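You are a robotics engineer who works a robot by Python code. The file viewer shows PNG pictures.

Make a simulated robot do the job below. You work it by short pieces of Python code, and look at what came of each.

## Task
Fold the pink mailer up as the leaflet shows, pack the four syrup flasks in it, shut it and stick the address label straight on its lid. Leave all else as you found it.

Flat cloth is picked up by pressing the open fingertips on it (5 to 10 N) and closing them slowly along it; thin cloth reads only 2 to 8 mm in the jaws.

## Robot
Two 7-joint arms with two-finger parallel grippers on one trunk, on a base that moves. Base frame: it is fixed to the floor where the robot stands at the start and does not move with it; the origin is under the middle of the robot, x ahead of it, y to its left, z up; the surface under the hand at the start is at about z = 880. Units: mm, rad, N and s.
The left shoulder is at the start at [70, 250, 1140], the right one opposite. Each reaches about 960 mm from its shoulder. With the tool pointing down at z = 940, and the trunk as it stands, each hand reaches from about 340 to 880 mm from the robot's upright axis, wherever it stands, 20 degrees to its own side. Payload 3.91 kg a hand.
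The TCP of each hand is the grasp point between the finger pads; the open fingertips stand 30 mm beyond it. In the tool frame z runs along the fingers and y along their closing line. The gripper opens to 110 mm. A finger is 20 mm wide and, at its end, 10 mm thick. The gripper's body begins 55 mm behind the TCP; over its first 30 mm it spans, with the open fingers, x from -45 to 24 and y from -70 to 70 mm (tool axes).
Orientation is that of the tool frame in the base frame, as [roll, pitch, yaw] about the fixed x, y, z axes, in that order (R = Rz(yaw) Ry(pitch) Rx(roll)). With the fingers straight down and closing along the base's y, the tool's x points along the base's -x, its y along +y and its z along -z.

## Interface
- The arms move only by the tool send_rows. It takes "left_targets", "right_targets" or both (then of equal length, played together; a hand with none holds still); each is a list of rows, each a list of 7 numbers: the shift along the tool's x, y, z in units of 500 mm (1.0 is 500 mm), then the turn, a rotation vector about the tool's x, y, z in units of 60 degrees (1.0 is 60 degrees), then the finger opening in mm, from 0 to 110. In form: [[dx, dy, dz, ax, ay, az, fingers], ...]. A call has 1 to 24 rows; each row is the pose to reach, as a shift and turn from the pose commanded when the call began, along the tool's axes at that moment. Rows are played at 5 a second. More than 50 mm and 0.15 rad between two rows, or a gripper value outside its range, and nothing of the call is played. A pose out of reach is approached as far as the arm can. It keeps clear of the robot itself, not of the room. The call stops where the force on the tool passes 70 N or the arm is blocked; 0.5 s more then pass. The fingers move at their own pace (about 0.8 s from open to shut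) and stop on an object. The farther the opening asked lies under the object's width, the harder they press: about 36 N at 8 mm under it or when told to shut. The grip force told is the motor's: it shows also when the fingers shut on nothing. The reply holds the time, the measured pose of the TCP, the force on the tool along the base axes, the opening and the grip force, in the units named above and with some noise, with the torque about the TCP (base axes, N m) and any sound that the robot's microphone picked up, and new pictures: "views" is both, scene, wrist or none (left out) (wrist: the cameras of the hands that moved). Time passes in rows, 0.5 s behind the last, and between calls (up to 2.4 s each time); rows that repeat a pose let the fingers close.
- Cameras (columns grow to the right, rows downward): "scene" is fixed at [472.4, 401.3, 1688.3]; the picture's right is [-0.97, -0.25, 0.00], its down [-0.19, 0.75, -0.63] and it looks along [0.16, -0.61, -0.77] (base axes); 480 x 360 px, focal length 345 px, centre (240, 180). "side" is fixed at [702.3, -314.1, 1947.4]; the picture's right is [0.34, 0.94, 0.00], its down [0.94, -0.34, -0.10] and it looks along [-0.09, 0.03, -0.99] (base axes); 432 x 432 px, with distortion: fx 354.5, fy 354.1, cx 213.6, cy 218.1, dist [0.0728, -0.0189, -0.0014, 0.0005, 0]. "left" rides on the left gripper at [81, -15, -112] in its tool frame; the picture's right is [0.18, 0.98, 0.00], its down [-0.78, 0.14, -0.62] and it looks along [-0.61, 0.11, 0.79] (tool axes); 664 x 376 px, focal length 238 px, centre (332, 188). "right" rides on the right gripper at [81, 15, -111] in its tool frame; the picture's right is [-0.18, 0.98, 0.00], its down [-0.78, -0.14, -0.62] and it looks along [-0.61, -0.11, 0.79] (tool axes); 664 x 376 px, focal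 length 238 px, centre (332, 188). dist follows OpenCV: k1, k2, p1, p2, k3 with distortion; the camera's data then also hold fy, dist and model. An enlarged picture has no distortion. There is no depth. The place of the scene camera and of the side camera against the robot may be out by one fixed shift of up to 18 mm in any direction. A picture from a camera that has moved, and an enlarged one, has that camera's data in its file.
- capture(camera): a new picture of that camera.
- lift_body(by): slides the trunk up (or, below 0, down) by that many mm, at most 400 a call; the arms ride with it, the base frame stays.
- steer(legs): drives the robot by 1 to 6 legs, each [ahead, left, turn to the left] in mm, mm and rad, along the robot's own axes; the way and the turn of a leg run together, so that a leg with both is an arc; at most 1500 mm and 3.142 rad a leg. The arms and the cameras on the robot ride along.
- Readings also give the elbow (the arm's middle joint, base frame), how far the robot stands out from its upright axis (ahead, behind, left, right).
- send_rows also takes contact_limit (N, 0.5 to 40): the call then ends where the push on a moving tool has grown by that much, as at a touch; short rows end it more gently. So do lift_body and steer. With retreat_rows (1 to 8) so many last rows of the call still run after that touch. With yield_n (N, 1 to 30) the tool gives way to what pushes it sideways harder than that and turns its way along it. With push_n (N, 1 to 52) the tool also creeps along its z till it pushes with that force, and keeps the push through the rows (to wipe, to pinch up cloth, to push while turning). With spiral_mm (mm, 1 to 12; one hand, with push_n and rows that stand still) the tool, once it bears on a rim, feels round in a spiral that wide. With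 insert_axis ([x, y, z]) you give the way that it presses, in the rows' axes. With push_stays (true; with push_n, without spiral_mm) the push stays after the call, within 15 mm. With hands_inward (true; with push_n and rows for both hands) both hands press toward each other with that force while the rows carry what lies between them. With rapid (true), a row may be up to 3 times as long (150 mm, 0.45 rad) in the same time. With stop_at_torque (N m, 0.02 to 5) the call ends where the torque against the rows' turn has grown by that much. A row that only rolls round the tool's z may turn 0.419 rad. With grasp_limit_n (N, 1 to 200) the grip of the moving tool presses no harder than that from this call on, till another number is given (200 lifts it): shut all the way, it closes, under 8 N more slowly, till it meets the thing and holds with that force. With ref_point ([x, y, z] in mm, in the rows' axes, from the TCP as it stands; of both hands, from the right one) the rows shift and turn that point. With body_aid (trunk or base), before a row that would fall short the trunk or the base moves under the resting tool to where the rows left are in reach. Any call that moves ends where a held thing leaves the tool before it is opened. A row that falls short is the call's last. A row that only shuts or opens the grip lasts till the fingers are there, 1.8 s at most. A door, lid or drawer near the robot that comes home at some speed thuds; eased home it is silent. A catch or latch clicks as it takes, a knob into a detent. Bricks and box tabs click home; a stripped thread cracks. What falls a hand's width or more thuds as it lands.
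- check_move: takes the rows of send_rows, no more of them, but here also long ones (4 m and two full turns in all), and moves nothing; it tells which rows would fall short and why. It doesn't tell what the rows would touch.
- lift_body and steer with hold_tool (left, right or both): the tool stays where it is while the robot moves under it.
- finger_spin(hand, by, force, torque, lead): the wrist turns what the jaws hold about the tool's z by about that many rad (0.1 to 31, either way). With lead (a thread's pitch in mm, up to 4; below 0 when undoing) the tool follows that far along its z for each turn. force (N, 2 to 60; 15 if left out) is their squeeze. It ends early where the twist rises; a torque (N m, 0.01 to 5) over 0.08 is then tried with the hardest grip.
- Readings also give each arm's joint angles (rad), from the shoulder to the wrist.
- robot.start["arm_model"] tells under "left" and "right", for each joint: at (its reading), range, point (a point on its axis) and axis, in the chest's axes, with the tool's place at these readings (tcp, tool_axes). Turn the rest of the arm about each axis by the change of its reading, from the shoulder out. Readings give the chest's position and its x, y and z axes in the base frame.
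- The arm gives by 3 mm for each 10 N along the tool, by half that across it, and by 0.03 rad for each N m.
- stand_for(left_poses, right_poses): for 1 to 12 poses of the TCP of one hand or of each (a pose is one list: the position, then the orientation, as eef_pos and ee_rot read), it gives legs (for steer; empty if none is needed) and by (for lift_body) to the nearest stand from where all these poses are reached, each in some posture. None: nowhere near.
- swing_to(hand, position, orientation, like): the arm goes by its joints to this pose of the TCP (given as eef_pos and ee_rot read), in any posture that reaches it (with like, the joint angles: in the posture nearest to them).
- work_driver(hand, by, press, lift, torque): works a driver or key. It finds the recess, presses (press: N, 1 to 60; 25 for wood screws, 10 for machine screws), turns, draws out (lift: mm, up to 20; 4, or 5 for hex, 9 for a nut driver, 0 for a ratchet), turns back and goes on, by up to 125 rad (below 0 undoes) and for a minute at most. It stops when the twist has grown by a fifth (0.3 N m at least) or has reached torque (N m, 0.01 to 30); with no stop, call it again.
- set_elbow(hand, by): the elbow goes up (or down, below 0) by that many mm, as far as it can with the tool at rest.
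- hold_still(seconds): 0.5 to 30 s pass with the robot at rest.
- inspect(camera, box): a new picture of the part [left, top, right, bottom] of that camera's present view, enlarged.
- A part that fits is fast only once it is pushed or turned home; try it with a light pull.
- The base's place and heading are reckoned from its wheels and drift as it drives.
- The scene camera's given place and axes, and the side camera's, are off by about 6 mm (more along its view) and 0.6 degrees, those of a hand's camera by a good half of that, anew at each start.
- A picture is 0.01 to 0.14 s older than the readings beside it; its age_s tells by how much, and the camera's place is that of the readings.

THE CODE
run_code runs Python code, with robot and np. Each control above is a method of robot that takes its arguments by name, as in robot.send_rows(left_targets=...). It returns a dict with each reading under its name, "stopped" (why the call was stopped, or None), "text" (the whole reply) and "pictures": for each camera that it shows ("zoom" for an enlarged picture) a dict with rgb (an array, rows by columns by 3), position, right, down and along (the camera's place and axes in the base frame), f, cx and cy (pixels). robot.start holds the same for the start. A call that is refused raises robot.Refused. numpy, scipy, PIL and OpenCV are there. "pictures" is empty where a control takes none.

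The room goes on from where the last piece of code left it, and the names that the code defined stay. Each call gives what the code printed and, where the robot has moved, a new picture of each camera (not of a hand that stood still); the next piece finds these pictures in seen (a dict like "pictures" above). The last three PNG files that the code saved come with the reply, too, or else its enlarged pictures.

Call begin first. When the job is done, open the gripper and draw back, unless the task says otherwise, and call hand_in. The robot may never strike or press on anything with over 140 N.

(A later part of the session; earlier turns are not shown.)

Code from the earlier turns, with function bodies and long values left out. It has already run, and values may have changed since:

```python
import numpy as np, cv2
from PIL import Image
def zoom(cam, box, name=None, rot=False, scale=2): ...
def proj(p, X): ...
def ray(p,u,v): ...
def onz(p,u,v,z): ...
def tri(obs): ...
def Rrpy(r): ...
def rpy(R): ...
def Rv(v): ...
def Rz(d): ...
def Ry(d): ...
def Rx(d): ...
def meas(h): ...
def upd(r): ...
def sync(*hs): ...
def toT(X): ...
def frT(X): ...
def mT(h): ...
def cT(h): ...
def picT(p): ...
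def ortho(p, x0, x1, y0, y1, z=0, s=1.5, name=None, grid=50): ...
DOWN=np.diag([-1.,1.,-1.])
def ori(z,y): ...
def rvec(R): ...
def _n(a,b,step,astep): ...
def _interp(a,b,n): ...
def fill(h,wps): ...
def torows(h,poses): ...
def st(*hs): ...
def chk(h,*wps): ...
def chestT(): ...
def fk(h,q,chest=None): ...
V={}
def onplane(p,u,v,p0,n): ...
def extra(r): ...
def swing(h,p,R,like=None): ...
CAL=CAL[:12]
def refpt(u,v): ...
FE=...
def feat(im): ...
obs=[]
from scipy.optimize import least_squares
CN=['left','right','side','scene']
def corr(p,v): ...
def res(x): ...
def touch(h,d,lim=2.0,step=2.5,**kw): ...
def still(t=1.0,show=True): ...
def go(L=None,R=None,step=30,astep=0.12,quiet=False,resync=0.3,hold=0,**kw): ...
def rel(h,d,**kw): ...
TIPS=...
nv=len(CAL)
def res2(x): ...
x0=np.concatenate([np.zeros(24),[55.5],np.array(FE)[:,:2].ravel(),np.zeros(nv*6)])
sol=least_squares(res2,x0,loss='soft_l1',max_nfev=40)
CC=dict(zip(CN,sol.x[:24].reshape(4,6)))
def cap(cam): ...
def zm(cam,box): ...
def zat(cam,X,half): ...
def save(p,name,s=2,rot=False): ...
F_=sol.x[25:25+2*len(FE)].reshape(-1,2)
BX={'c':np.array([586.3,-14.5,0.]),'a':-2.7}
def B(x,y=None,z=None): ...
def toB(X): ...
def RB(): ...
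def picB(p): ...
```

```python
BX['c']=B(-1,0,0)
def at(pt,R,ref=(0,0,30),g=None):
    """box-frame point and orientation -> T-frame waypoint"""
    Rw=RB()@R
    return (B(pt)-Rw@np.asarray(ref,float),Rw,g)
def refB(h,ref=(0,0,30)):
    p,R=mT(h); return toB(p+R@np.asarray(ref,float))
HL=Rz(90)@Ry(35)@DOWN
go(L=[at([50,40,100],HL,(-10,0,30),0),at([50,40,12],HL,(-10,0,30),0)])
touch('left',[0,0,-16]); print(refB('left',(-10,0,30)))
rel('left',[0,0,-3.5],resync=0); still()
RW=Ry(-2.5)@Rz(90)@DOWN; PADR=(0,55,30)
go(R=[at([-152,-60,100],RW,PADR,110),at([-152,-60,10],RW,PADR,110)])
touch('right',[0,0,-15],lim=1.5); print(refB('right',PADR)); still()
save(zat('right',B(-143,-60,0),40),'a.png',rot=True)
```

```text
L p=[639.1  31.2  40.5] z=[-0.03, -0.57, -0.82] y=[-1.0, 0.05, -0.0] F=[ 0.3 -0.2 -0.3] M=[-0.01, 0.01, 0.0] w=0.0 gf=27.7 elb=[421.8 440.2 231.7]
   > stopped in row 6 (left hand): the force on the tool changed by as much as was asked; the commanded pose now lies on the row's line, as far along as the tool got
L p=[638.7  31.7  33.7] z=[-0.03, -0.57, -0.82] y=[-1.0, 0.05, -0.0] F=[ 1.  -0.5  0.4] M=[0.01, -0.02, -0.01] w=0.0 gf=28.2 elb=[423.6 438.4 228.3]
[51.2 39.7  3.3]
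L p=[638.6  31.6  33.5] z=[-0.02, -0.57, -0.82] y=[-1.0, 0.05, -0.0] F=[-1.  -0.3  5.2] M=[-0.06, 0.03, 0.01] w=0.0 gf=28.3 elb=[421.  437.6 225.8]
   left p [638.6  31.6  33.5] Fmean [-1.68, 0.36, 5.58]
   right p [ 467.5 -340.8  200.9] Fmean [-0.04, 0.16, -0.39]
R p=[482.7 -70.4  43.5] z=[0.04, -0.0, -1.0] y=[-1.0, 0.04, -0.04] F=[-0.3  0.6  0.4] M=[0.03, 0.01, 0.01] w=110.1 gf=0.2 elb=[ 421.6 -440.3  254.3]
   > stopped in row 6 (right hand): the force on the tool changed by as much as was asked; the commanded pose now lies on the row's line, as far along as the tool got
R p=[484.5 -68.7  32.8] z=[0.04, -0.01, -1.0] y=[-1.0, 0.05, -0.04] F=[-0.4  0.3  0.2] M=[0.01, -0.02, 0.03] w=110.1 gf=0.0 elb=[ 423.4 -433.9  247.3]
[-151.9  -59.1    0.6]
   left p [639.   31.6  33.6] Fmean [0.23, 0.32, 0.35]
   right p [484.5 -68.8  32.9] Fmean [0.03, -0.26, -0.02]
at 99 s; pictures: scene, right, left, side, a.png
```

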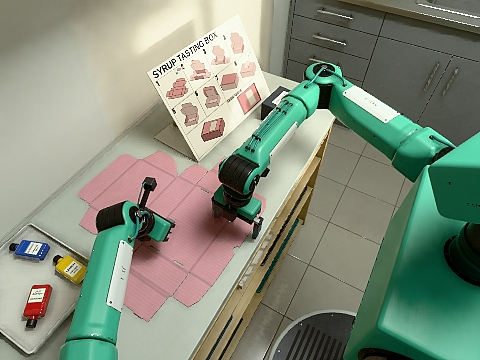

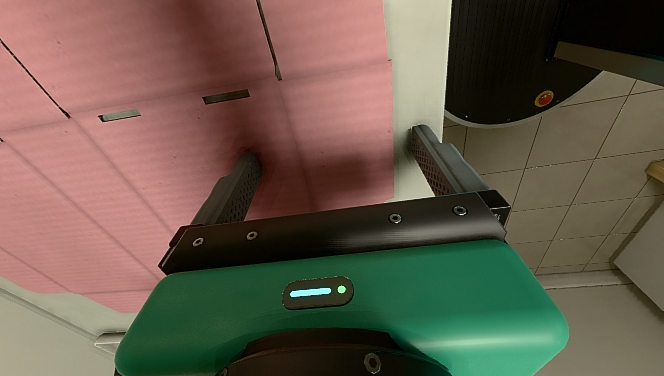

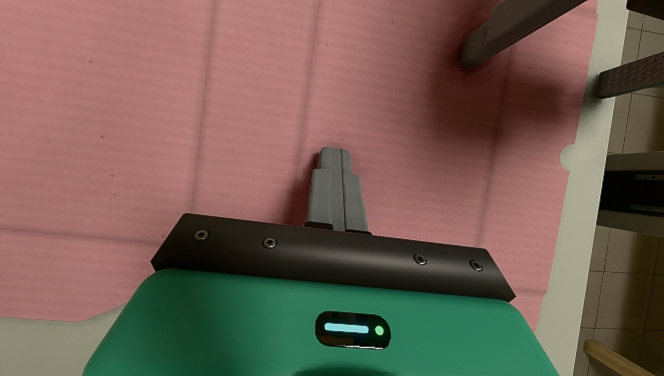

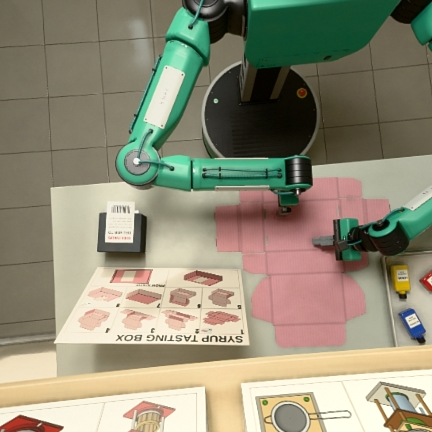

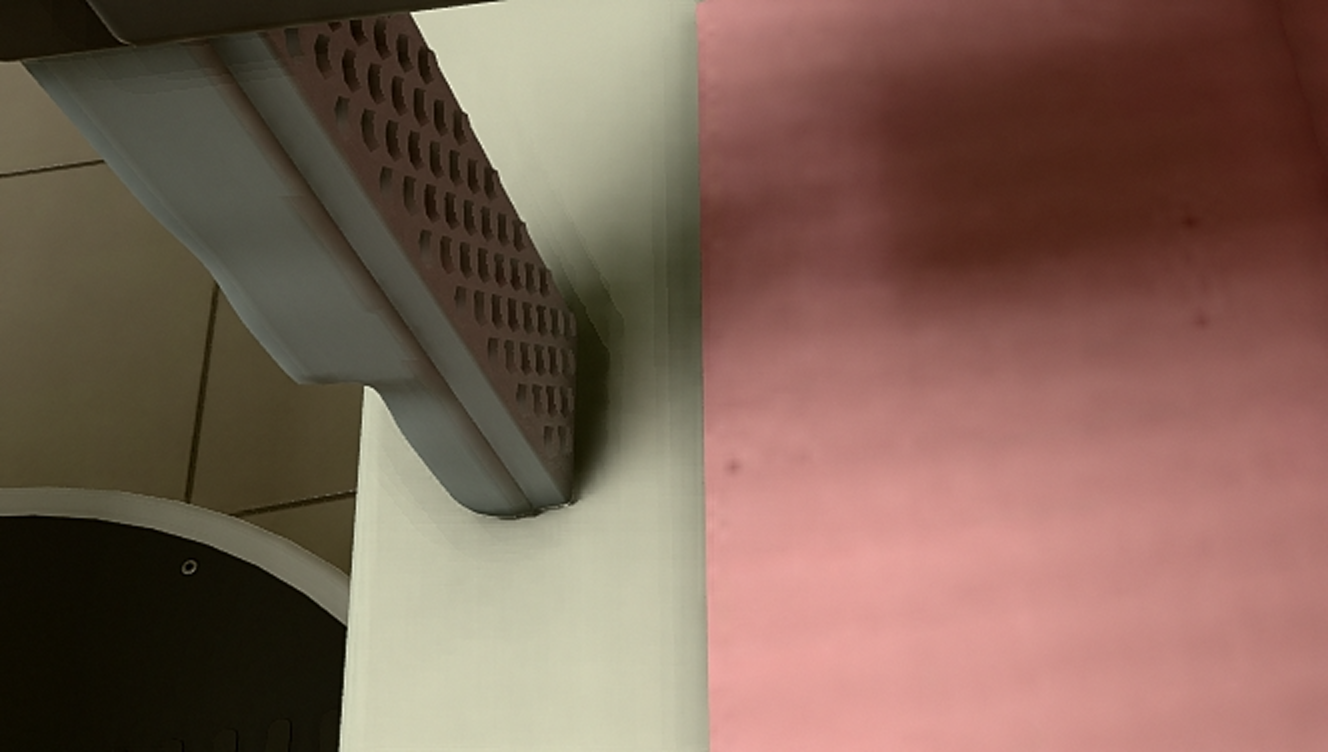

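```python
def press(h,n,d=(0,0,-1),stays=True,rows=5):
    p,R=cT(h); ax=[float(v) for v in R.T@np.asarray(d,float)/np.linalg.norm(d)]
    kw={'push_stays':True} if stays else {}
    return go(**{'L' if h=='left' else 'R':(p,R)},hold=rows,push_n=n,insert_axis=ax,**kw)
press('left',12); still()
rel('right',[0,0,-0.7],resync=0,quiet=True)
for i in range(4):
    rel('right',RB()@[3,0,0],resync=0,quiet=True,step=1.5); print(refB('right',PADR)); still(0.6)
save(zat('right',B(-143,-60,0),40),'a.png',rot=True)
```

```text
L p=[638.9  31.9  33.3] z=[-0.02, -0.58, -0.81] y=[-1.0, 0.05, -0.01] F=[-0.3  0.3 11.7] M=[-0.16, 0.02, -0.02] w=0.0 gf=28.1 elb=[420.6 441.1 225.7]
   left p [638.9  31.9  33.3] Fmean [-0.53, -0.23, 12.63]
   right p [484.1 -68.8  33.1] Fmean [-0.13, -0.1, 0.02]
[-150.2  -60.     0.1]
   left p [638.9  31.9  33.3] Fmean [-0.36, -0.35, 12.73]
   right p [486.1 -69.7  32.3] Fmean [-1.35, 0.01, 1.56]
[-146.2  -60.6    0.7]
   left p [638.9  31.9  33.3] Fmean [-0.46, 0.15, 12.45]
   right p [490.  -70.3  33. ] Fmean [0.04, -1.04, 1.64]
[-144.1  -60.4    0.4]
   left p [638.9  31.9  33.3] Fmean [-0.1, -0.41, 12.19]
   right p [492.6 -70.1  32.4] Fmean [-1.52, -0.65, 1.64]
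[-141.6  -59.5    1.3]
   left p [638.9  31.9  33.3] Fmean [-0.19, -0.11, 12.25]
   right p [494.9 -69.5  33.3] Fmean [-1.21, -0.41, 1.62]
at 107 s; pictures: scene, right, side, a.png
```

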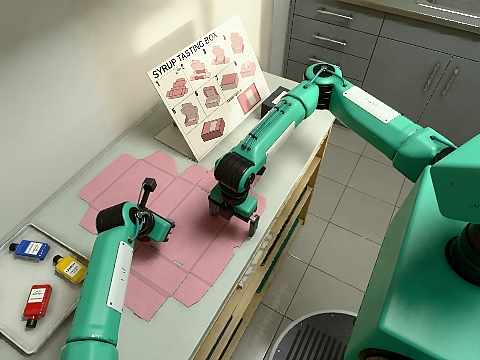

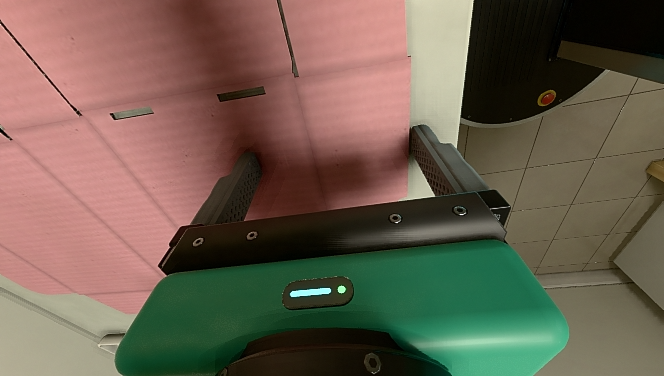

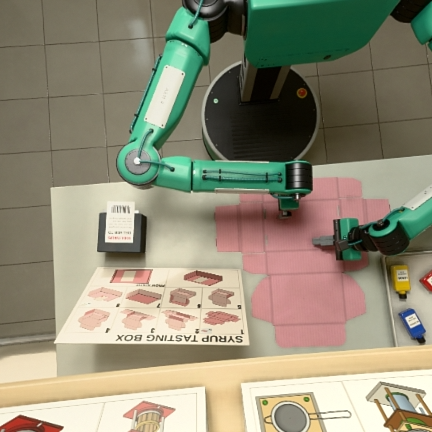

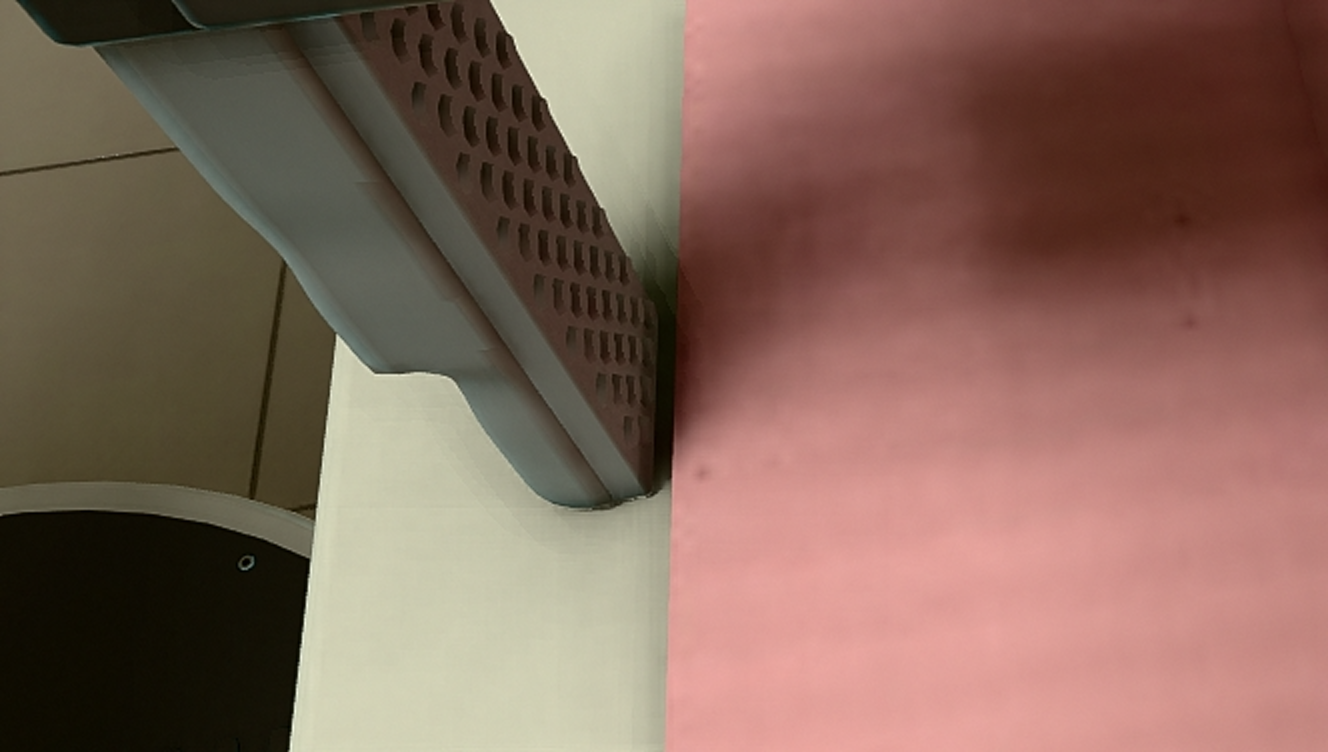

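```python
p0,R0=cT('right')
wp=[(p0+RB()@[68*(1-np.cos(a))+1.5*min(1,a/.05),0,68*np.sin(a)],R0) for a in np.radians([1,3,6,9,12,15])]
go(R=wp,resync=0); print(refB('right',PADR)); still()
save(zat('right',B(-120,-60,0),70),'a.png',rot=True)
```

```text
R p=[499.8 -70.9  50.6] z=[0.04, -0.0, -1.0] y=[-1.0, 0.05, -0.04] F=[0.5 0.9 0.1] M=[-0.03, -0.04, 0.02] w=110.1 gf=0.1 elb=[ 424.1 -435.4  254.3]
[-136.4  -60.6   18.2]
   left p [639.   32.   33.3] Fmean [-0.21, -0.5, 12.32]
   right p [499.7 -70.9  50.4] Fmean [0.1, -0.29, -0.32]
at 110 s; pictures: scene, right, side, a.png
```

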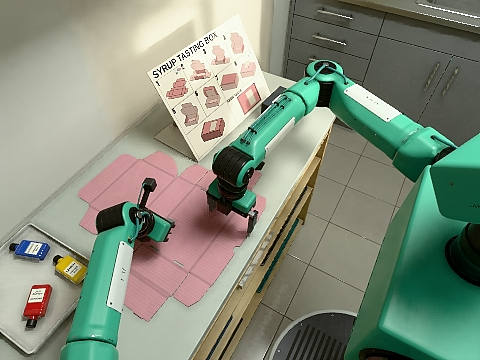

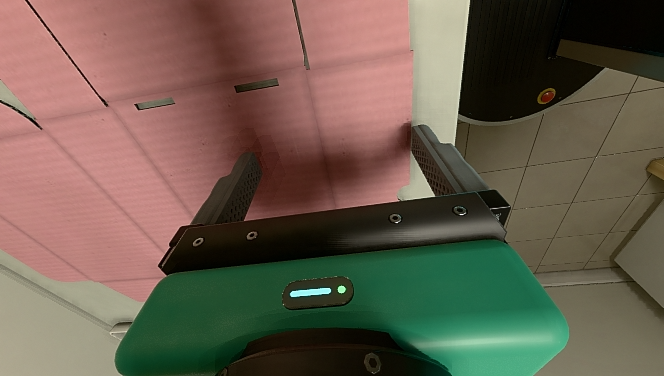

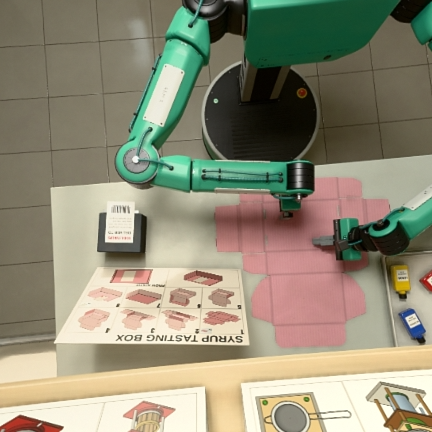

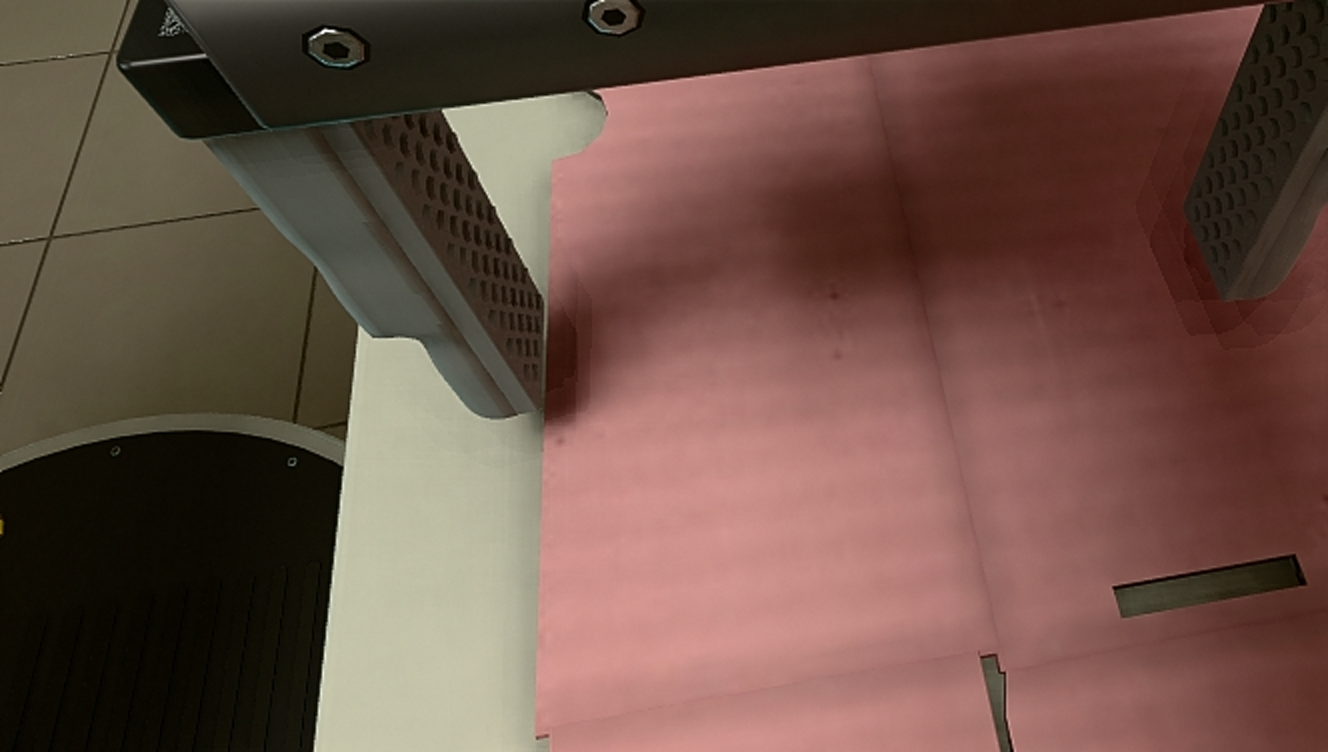

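```python
save(zat('scene',B(-100,60,0),130),'a.png')
save(cap('left'),'b.png',rot=True)
```

```text
at 110 s; pictures: a.png, b.png
```

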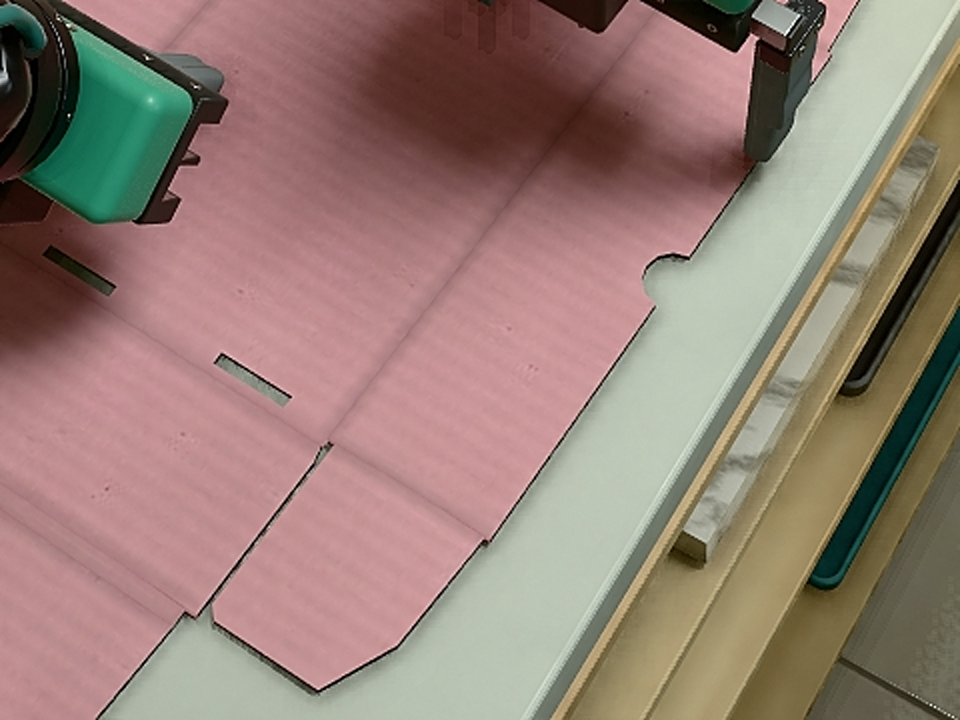

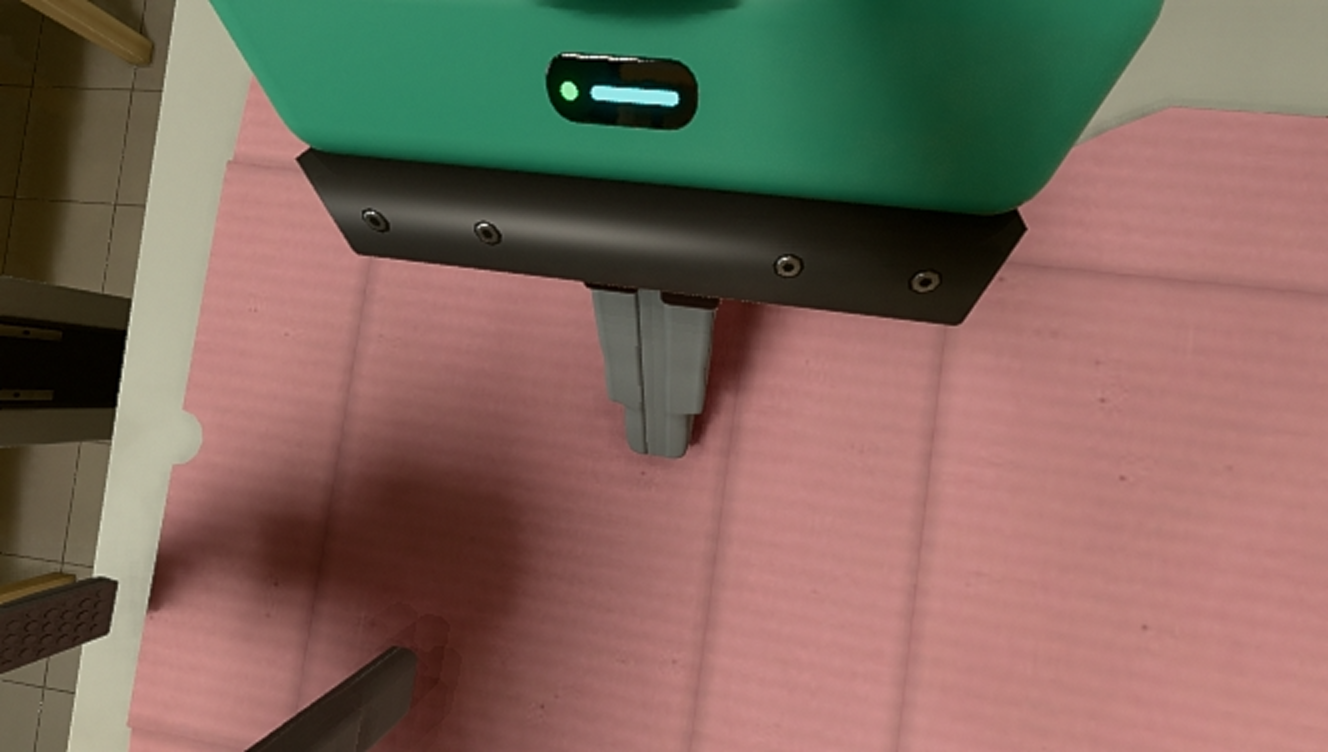

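```python
ZT=1.0  # hinge height (mid card)
def _mir(P): return [(x,-y) for x,y in P]
def _mx(P): return [(-x,y) for x,y in P]
ear=[(77.5,113),(77.5,179),(81,183),(124.5,183),(137.5,161),(141,113)]
wing=[(145,105),(147,116),(160,134),(180,150),(206,164.5),(260.5,164.5),(281,105)]
PAN={'base':(None,None,None,[(-74.3,-116.5),(74.3,-116.5),(74.3,116.5),(-74.3,116.5)]),
 'F':('base',(-74.3,0),(0,1),[(-74.3,113),(-142.6,113),(-142.6,11),(-135,7),(-132,0),(-135,-7),(-142.6,-11),(-142.6,-113),(-74.3,-113)]),
 'K':('base',(74.3,0),(0,-1),[(74.3,113),(142.6,113),(142.6,-113),(74.3,-113)]),
 'lid':('K',(142.6,0),(0,-1),[(142.6,105),(288,105),(288,-105),(142.6,-105)]),
 'tuck':('lid',(288,0),(0,-1),[(288,101),(335,100),(346,93),(350.5,80),(350.5,-80),(346,-93),(335,-100),(288,-101)])}
for s,n in((1,'L'),(-1,'R')):
    m=(lambda P:P) if s>0 else _mir
    PAN['eF'+n]=('F',(0,113*s),(s,0),m(_mx(ear))); PAN['eK'+n]=('K',(0,113*s),(s,0),m(ear))
    PAN['w'+n]=('lid',(0,105*s),(s,0),m(wing))
    PAN['o'+n]=('base',(0,116.5*s),(s,0),m([(-76,116.5),(-76,185),(76,185),(76,116.5)]))
    PAN['s'+n]=('o'+n,(0,185*s),(s,0),m([(-72,185),(-71.7,191.5),(71.7,191.5),(72,185)]))
    PAN['i'+n]=('s'+n,(0,191.5*s),(s,0),m([(-71.7,191.5),(-69,257.5),(-54,257.5),(-52,260),(-27,260),(-25,257.5),(25,257.5),(27,260),(52,260),(54,257.5),(69,257.5),(71.7,191.5)]))
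SLOTS=[[(sx*24,sy*107.5),(sx*54.8,sy*107.5),(sx*54.8,sy*112.3),(sx*24,sy*112.3)] for sx in(1,-1) for sy in(1,-1)]
ANG={k:0. for k in PAN}
def ptf(n,A):
    par,p,ax,_=PAN[n]
    if par is None: return np.eye(3),np.zeros(3)
    R0,t0=ptf(par,A); p=np.array([*p,ZT]); R=Rv(np.array([*ax,0.])*np.radians(A[n]))
    return R0@R, R0@(p-R@p)+t0
def ppt(n,xy,A=None,dz=0):
    R,t=ptf(n,A or ANG); xy=np.asarray(xy,float)
    return np.concatenate([xy,np.full(xy.shape[:-1]+(1,),ZT+dz)],-1)@R.T+t
def overlay(p,name=None,A=None,s=2,rot=False,only=None):
    im=cv2.resize(p['rgb'],None,fx=s,fy=s,interpolation=cv2.INTER_CUBIC)
    polys=[ppt(n,PAN[n][3],A) for n in PAN if only is None or n in only]+[ppt('base',q,A) for q in SLOTS]
    for P in polys:
        X=B(P)
        for a,b in zip(X,np.roll(X,-1,0)):
            n=max(2,int(np.linalg.norm(b-a)/3)); Y=a+(b-a)*np.linspace(0,1,n)[:,None]
            Y=Y[(Y-p['position'])@p['along']>10]
            for u in proj(p,Y)*s:
                if abs(u).max()<5000: cv2.circle(im,(int(u[0]),int(u[1])),1,(0,60,255),-1)
    if rot: im=im[::-1,::-1]
    if name: Image.fromarray(im).save(name)
    return im
def fit(obs,free=('x','y','a'),apply=True):
    """obs: (picture,u,v,panel,(x,y)) with u,v in the 2x picture"""
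    def get(k): return BX['c'][0] if k=='x' else BX['c'][1] if k=='y' else BX['a'] if k=='a' else ANG[k]
    def put(v):
        for k,a in zip(free,v):
            if k=='x': BX['c'][0]=a
            elif k=='y': BX['c'][1]=a
            elif k=='a': BX['a']=a
            else: ANG[k]=a
    v0=[get(k) for k in free]
    def f(v):
        put(v); out=[]
        for p,u,w,n,xy in obs:
            X=B(ppt(n,xy)); out.append((proj(p,X)-np.array([u,w])/2)*((X-p['position'])@p['along'])/p['f'])
        return np.concatenate(out+[(np.array(v)-v0)*1e-3])
    s=least_squares(f,v0); e=f(s.x)[:-len(free)]
    print({k:round(float(a),1) for k,a in zip(free,s.x)},'res mm',e)
    put(s.x if apply else v0)
def pinkmask(p):
    im=p['rgb'].astype(float); s=im.sum(2)+10
    return ((im[...,0]-im[...,1])/s>0.045)&((im[...,2]-im[...,1])/s>-0.035)
def autofit(pics,panels,free=('x','y','a'),show=True):
    """fit by the outline of the given panels against colour edges"""
    from scipy.ndimage import distance_transform_edt as edt, map_coordinates as mc
    D=[]
    for p in pics:
        m=cv2.medianBlur(pinkmask(p).astype(np.uint8),3)>0
        D.append(np.where(m,-(edt(m)-.5),edt(~m)-.5))
    pts=[]
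    for n in panels:
        polys=SLOTS if n=='base' else [PAN[n][3]]
        for P in polys:
            P=np.array(P,float)
            for a,b in list(zip(P,np.roll(P,-1,0)))[:len(P)-(n!='base')]:
                k=max(1,int(np.linalg.norm(b-a)/4)); pts.append((n,a+(b-a)*((np.arange(k)+.5)/k)[:,None]))
    def get(k): return BX['c'][0] if k=='x' else BX['c'][1] if k=='y' else BX['a'] if k=='a' else ANG[k]
    def put(v):
        for k,a in zip(free,v):
            if k=='x': BX['c'][0]=a
            elif k=='y': BX['c'][1]=a
            elif k=='a': BX['a']=a
            else: ANG[k]=a
    def f(v):
        put(v); X=B(np.vstack([ppt(n,q) for n,q in pts])); out=[]
        for p,d in zip(pics,D):
            uv=proj(p,X)-.5
            out.append(mc(d,[uv[:,1],uv[:,0]],order=1,mode='constant',cval=50)*((X-p['position'])@p['along'])/p['f'])
        return np.concatenate(out)
    v=np.array([get(k) for k in free],float)
    for fs in(6,2,.8): v=least_squares(f,v,loss='cauchy',f_scale=fs,diff_step=None,x_scale=1,max_nfev=30).x
    e=f(v)
    if show: print({k:round(float(a),2) for k,a in zip(free,v)},'inliers',round(float((abs(e)<1.2).mean()),2))
p=zat('side',B(100,0,0),300)
autofit([p],['base','F','eFL','eFR','eKL','eKR','wL','wR','tuck','iL','iR'])
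overlay(p,'a.png')
```

```text
{'x': 585.54, 'y': -13.98, 'a': -2.55} inliers 0.54
at 110 s; pictures: a.png
```

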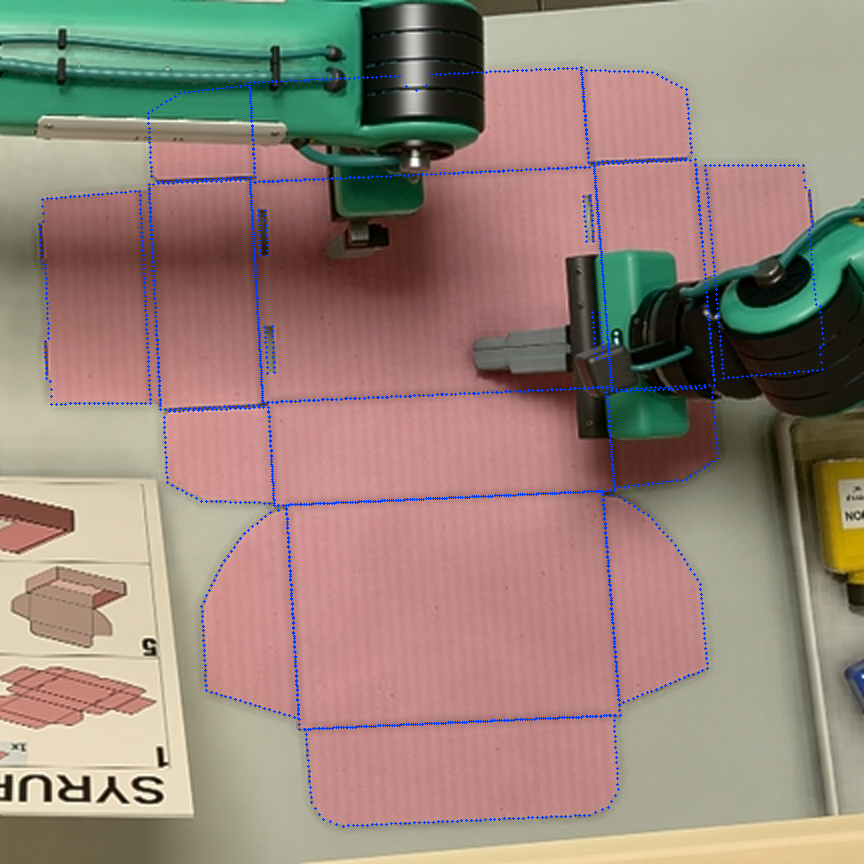

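```python
def gboxes(h,g):
    s=-15 if h=='left' else 15; a=g/2
    return {'f+':([-10,a,2],[10,a+10,30]),'f-':([-10,-a-10,2],[10,-a,30]),'F+':([-10,a,-55],[10,a+14,2]),'F-':([-10,-a-14,-55],[10,-a,2]),
      'rail':([-24,-70,-85],[24,70,-55]),'nub':([-45,-30,-85],[-24,30,-60]),'body':([-35,-62,-125],[30,62,-85]),'neck':([-42,-42,-150],[42,42,-125]),'wrist':([-52,-52,-245],[52,52,-150]),'cam':([62,s-22,-150],[112,s+22,-100]),'brk':([30,s-12,-160],[90,s+12,-130])}
def gpoints(h,g,d=8):
    out=[];nm=[]
    for k,(lo,hi) in gboxes(h,g).items():
        ax=[np.linspace(l,u,max(2,int((u-l)/d)+1)) for l,u in zip(lo,hi)]
        G=np.stack(np.meshgrid(*ax,indexing='ij'),-1).reshape(-1,3)
        G=G[((G==lo)|(G==hi)).any(1)]; out.append(G); nm+=[k]*len(G)
    return np.vstack(out),np.array(nm)
def gdist(h,wp,X,skip=()):
    p,R,g=wp; Y=(X-p)@R; best=(1e9,None,None)
    for k,(lo,hi) in gboxes(h,g).items():
        if k in skip: continue
        q=np.maximum(np.array(lo)-Y,Y-np.array(hi)); d=np.linalg.norm(np.maximum(q,0),axis=1)+np.minimum(q.max(1),0)
        i=d.argmin()
        if d[i]<best[0]: best=(round(float(d[i]),1),k,i)
    return best
def hh(wl,wr):
    G,nm=gpoints('right',wr[2]); d,k,i=gdist('left',wl,G@wr[1].T+wr[0]); return d,k,str(nm[i])
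_PP={}
for n in PAN:
    P=np.array(PAN[n][3],np.float32); xs=np.arange(P[:,0].min(),P[:,0].max()+.1,4); ys=np.arange(P[:,1].min(),P[:,1].max()+.1,4)
    q=[(x,y) for x in xs for y in ys if cv2.pointPolygonTest(P,(float(x),float(y)),False)>=0]
    for a,b in zip(P,np.roll(P,-1,0)): q+=[tuple(a+(b-a)*t) for t in np.linspace(0,1,max(2,int(np.linalg.norm(b-a)/3)))]
    _PP[n]=np.array(q)
def hp(h,wp,A=None,lim=10,skip=()):
    out={}
    for n in PAN:
        d,k,_=gdist(h,wp,B(ppt(n,_PP[n],A)),skip)
        if d<lim: out[n]=(d,k)
    G,nm=gpoints(h,wp[2]); X=G@wp[1].T+wp[0]; m=~np.isin(nm,list(skip)); 
    z=np.where(m&(X[:,0]>408),X[:,2],1e3); i=z.argmin()
    if z[i]<lim: out['table']=(round(float(z[i]),1),str(nm[i]))
    d,k,_=gdist(h,wp,OBST)
    if d<lim+15: out['obst']=(d,k)
    return out
sd=cap('side'); sc=cap('scene')
# leaflet corners from both fixed cameras (start pictures)
sd0=corr(V['side0'],CC['side']); sc0=corr(V['scene0'],CC['scene'])
LT_L,e1=tri([(sd0,249.5,345),(sc0,146,72)]); LT_R,e2=tri([(sd0,54,343),(sc0,237,14)])
LB_L,e3=tri([(sd0,241,269),(sc0,198,162)]); LB_R=onz(sd0,97,267,LB_L[2])
print(LT_L,LT_R,LB_L,LB_R,e1,e2,e3)
u,v=np.meshgrid(np.linspace(0,1,45),np.linspace(0,1,30)); u=u.reshape(-1,1); v=v.reshape(-1,1)
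leaf=(LB_L*(1-u)+LB_R*u)*(1-v)+(LT_L*(1-u)+LT_R*u)*v
def boxpts(lo,hi,d=12):
    return np.stack(np.meshgrid(*[np.linspace(l,u,max(2,int((u-l)/d)+1)) for l,u in zip(lo,hi)],indexing='ij'),-1).reshape(-1,3)
OBST=np.vstack([leaf,boxpts([470,-590,0],[620,-470,100]),boxpts([695,205,0],[1000,420,30],20),boxpts([1000,-400,0],[1002,500,600],25)])
wl=at([60,-5,2],HL,(-10,0,30),0); wr=at([-142,-24,0],RW,PADR,110)
print(hh(wl,wr),hp('left',wl),hp('right',wr))
```

```text
[ 848.3 -224.3  269.5] [ 807.4 -645.1  262.7] [ 698.6 -208.8    8. ] [ 653.9 -631.1    8. ] [0.44565245523196956, 0.44565245523221736] [2.0777594813404194, 2.0777594813403297] [0.738583322660689, 0.7385833226604761]
(19.3, 'rail', 'rail') {'base': (1.1, 'f+'), 'K': (4.4, 'f-'), 'table': (2.0, 'f+')} {'base': (3.9, 'f-'), 'F': (-0.6, 'f+'), 'table': (-0.4, 'f+')}
at 110 s; pictures: none, as the robot has not moved
```

```python
go(R=[at([-152,-60,25],RW,PADR,110),at([-150,-24,15],RW,PADR,110)],L=[at([50,40,15],HL,(-10,0,30),0),at([60,-5,12],HL,(-10,0,30),0)])
touch('left',[0,0,-16],quiet=True); print(refB('left',(-10,0,30)))
touch('right',[0,0,-20],lim=1.5,quiet=True); print(refB('right',PADR))
press('left',15)
rel('right',[0,0,-0.7],resync=0,quiet=True)
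for i in range(9):
    rel('right',RB()@[2,0,0],resync=0,quiet=True,step=1); F=still(0.6,False); print(refB('right',PADR),F)
    if F['right'][0]<-4: break
save(zat('right',B(-143,-24,0),40),'a.png',rot=True)
```

```text
L p=[647.9 -12.6  38.4] z=[-0.03, -0.57, -0.82] y=[-1.0, 0.05, -0.0] F=[-0.8  0.3 -0.4] M=[0.01, 0.0, 0.03] w=0.0 gf=28.0 elb=[438.1 400.7 225.8]
R p=[487.1 -32.4  46.6] z=[0.04, -0.0, -1.0] y=[-1.0, 0.04, -0.04] F=[-0.5 -0.  -0.3] M=[0.01, -0.02, 0.01] w=110.1 gf=0.1 elb=[ 438.4 -402.4  246.4]
   > stopped in row 5 (left hand): the force on the tool changed by as much as was asked; the commanded pose now lies on the row's line, as far along as the tool got
[61.4 -5.4  2.9]
   > stopped in row 8 (right hand): the force on the tool changed by as much as was asked; the commanded pose now lies on the row's line, as far along as the tool got
[-149.6  -24.1    1.2]
L p=[646.9 -12.9  32.8] z=[-0.02, -0.58, -0.81] y=[-1.0, 0.05, -0.01] F=[-1.2 -0.5 15.9] M=[-0.13, 0.02, -0.06] w=0.0 gf=27.9 elb=[438.1 405.7 226.5]
[-149.6  -23.6    0.8] {'left': array([-0.7, -0.3, 14. ]), 'right': array([-0.9, -0.4,  1.5])}
[-147.   -24.5    2. ] {'left': array([-1.1,  0.1, 14.3]), 'right': array([-1.3, -0.8,  1.5])}
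[-144.9  -25.5    0. ] {'left': array([-0.8, -0.2, 14.1]), 'right': array([-1.4,  0. ,  0.9])}
[-142.7  -25.2    0.8] {'left': array([-0.7, -0.2, 14.1]), 'right': array([-0.8, -1. ,  1.6])}
[-141.4  -22.8   -0.5] {'left': array([-0.7, -0.6, 14.2]), 'right': array([-1.5,  0.1,  1.3])}
[-138.8  -22.5   -1. ] {'left': array([-0.2, -0.5, 14.1]), 'right': array([-3.5,  0.4,  0.5])}
[-138.6  -23.7    0.2] {'left': array([-1.3,  1.2, 15.8]), 'right': array([-5.7, -0.8,  1. ])}
at 125 s; pictures: scene, right, left, side, a.png
```

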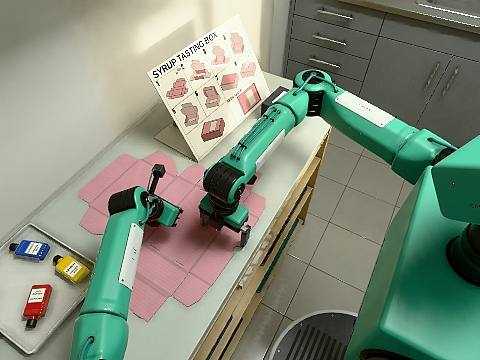

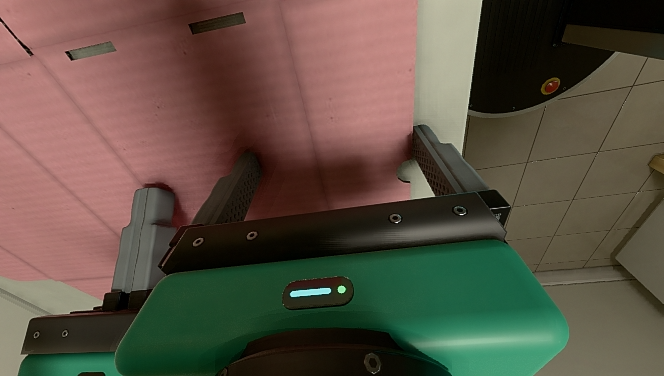

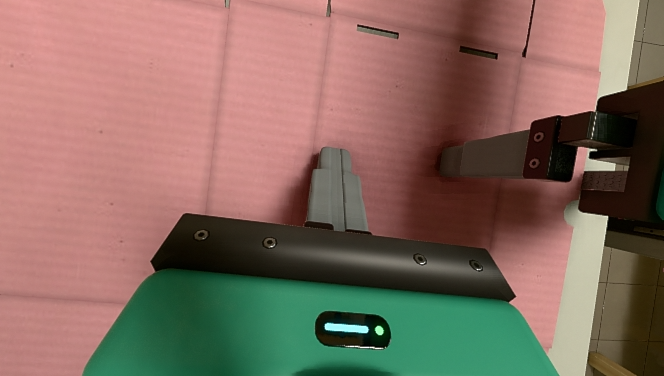

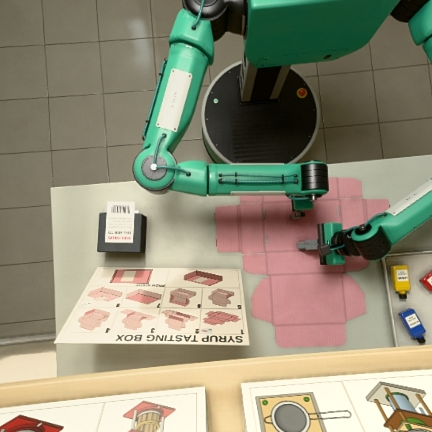

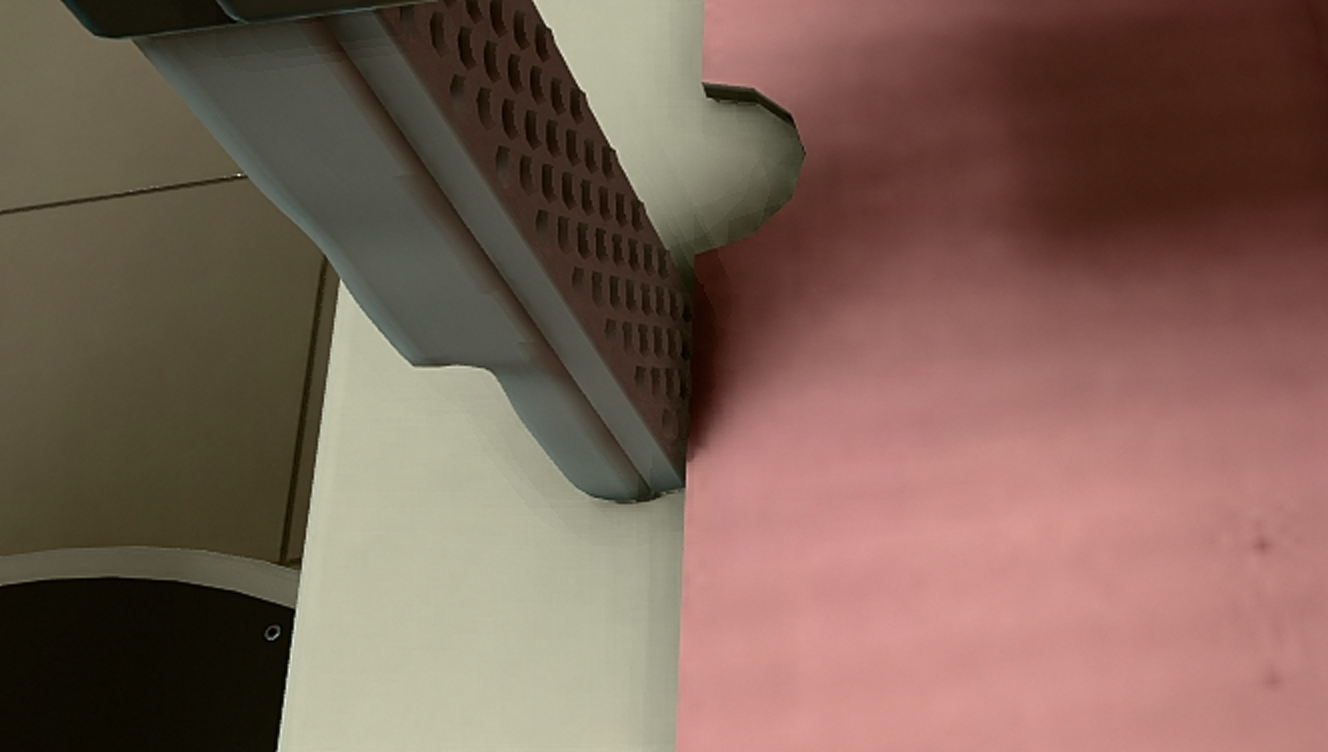

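```python
p0,R0=cT('right')
wp=[(p0+RB()@[68*(1-np.cos(a))+0.5*min(1,a/.05),0,68*np.sin(a)],R0) for a in np.radians([1,2.5,4,6,9,12,15])]
go(R=wp,resync=0); print(refB('right',PADR)); still()
save(zat('right',B(-120,-24,0),70),'a.png',rot=True)
save(zat('scene',B(-100,60,0),130),'b.png')
```

```text
R p=[502.1 -34.7  49.6] z=[0.03, -0.0, -1.0] y=[-1.0, 0.04, -0.03] F=[-8.7 -0.6 -0.5] M=[-0.03, 0.22, 0.05] w=110.1 gf=0.0 elb=[ 438.5 -399.6  246.8]
[-136.3  -24.8   17.7]
   left p [648.5 -11.7  34. ] Fmean [3.8, 0.37, 15.19]
   right p [502.2 -34.8  49.6] Fmean [-8.78, -0.47, -1.15]
at 128 s; pictures: scene, right, side, a.png, b.png
```

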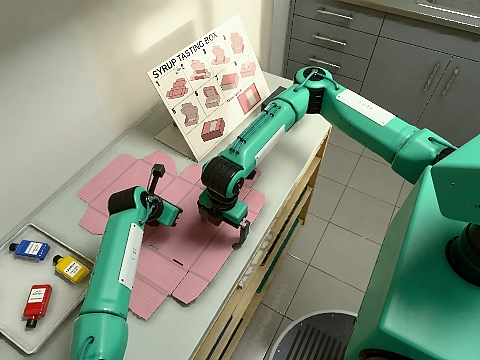

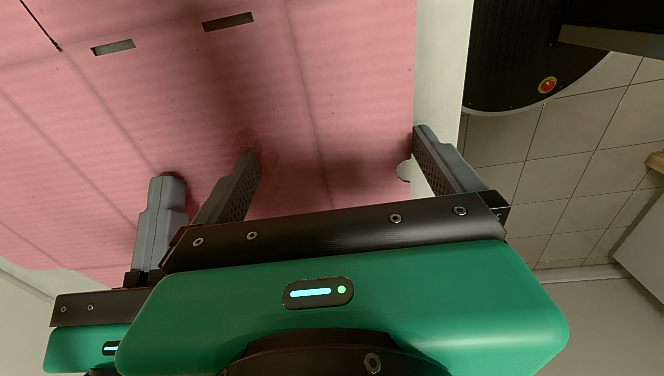

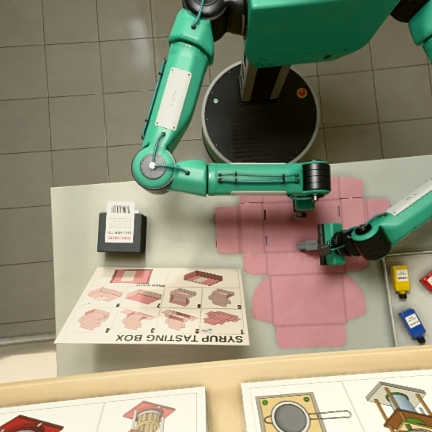

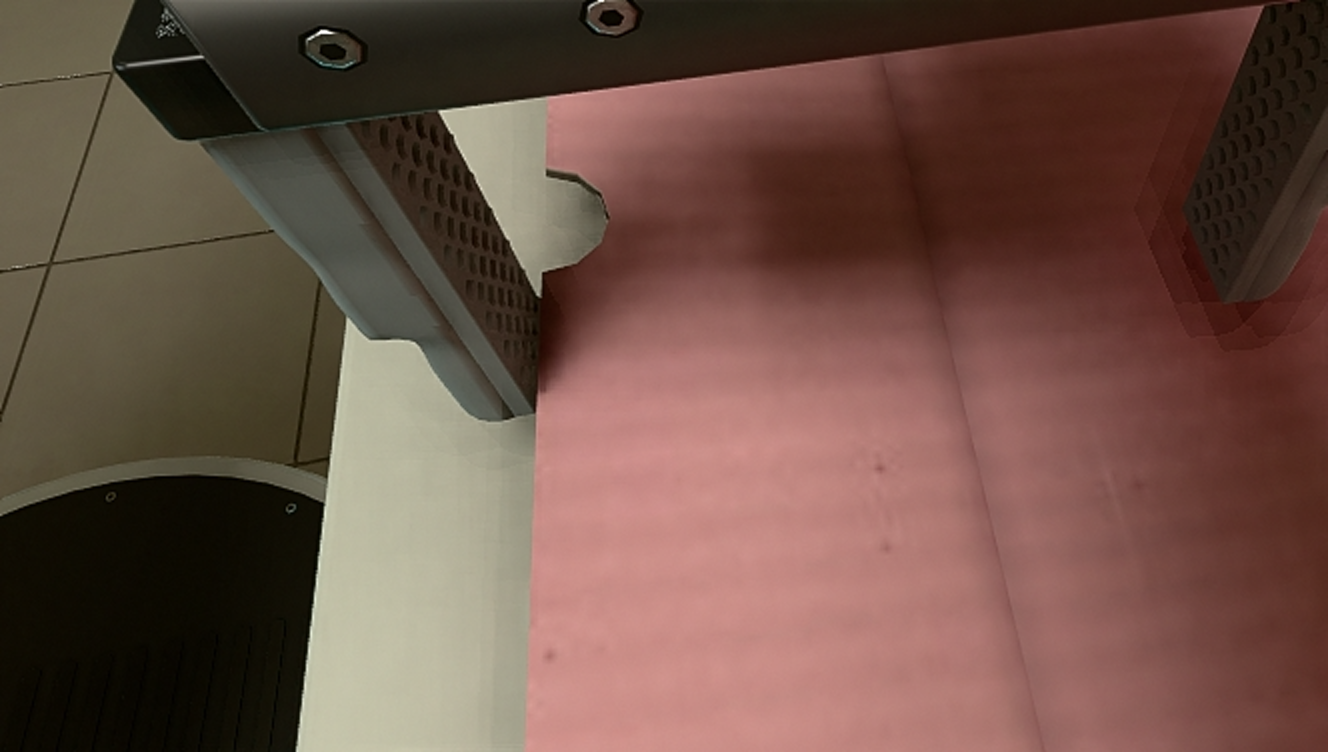

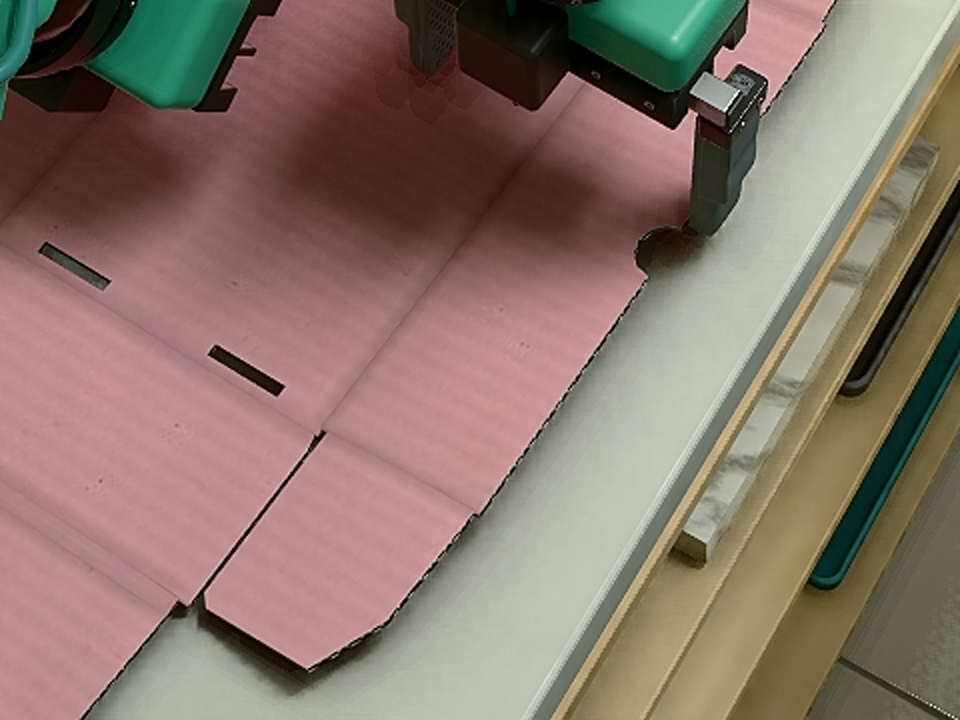

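```python
for a in np.radians([19,23,27,31]):
    go(R=(p0+RB()@[68*(1-np.cos(a)),0,68*np.sin(a)],R0),resync=0,quiet=True,step=2.5); F=still(0.6,False); print(refB('right',PADR),refB('left',(-10,0,30)),F)
save(zat('scene',B(-100,60,0),130),'b.png')
```

```text
[-136.2  -23.9   22.3] [63.5 -4.3  3.9] {'left': array([ 4.7, -0. , 15.7]), 'right': array([-9. ,  0.4, -0.9])}
[-134.2  -23.5   25.9] [63.6 -4.2  4.1] {'left': array([ 4.8,  0.3, 16.2]), 'right': array([-9.7, -0.3, -0.8])}
[-133.6  -24.3   31.7] [62.1 -4.4  3.2] {'left': array([ 6.5, -0. , 15.5]), 'right': array([-11.1,  -0.2,  -0.4])}
[-131.3  -23.1   35.5] [62.5 -4.3  3.1] {'left': array([ 6.4, -0. , 15.6]), 'right': array([-11.8,  -1. ,   0.1])}
at 133 s; pictures: scene, right, side, b.png
```

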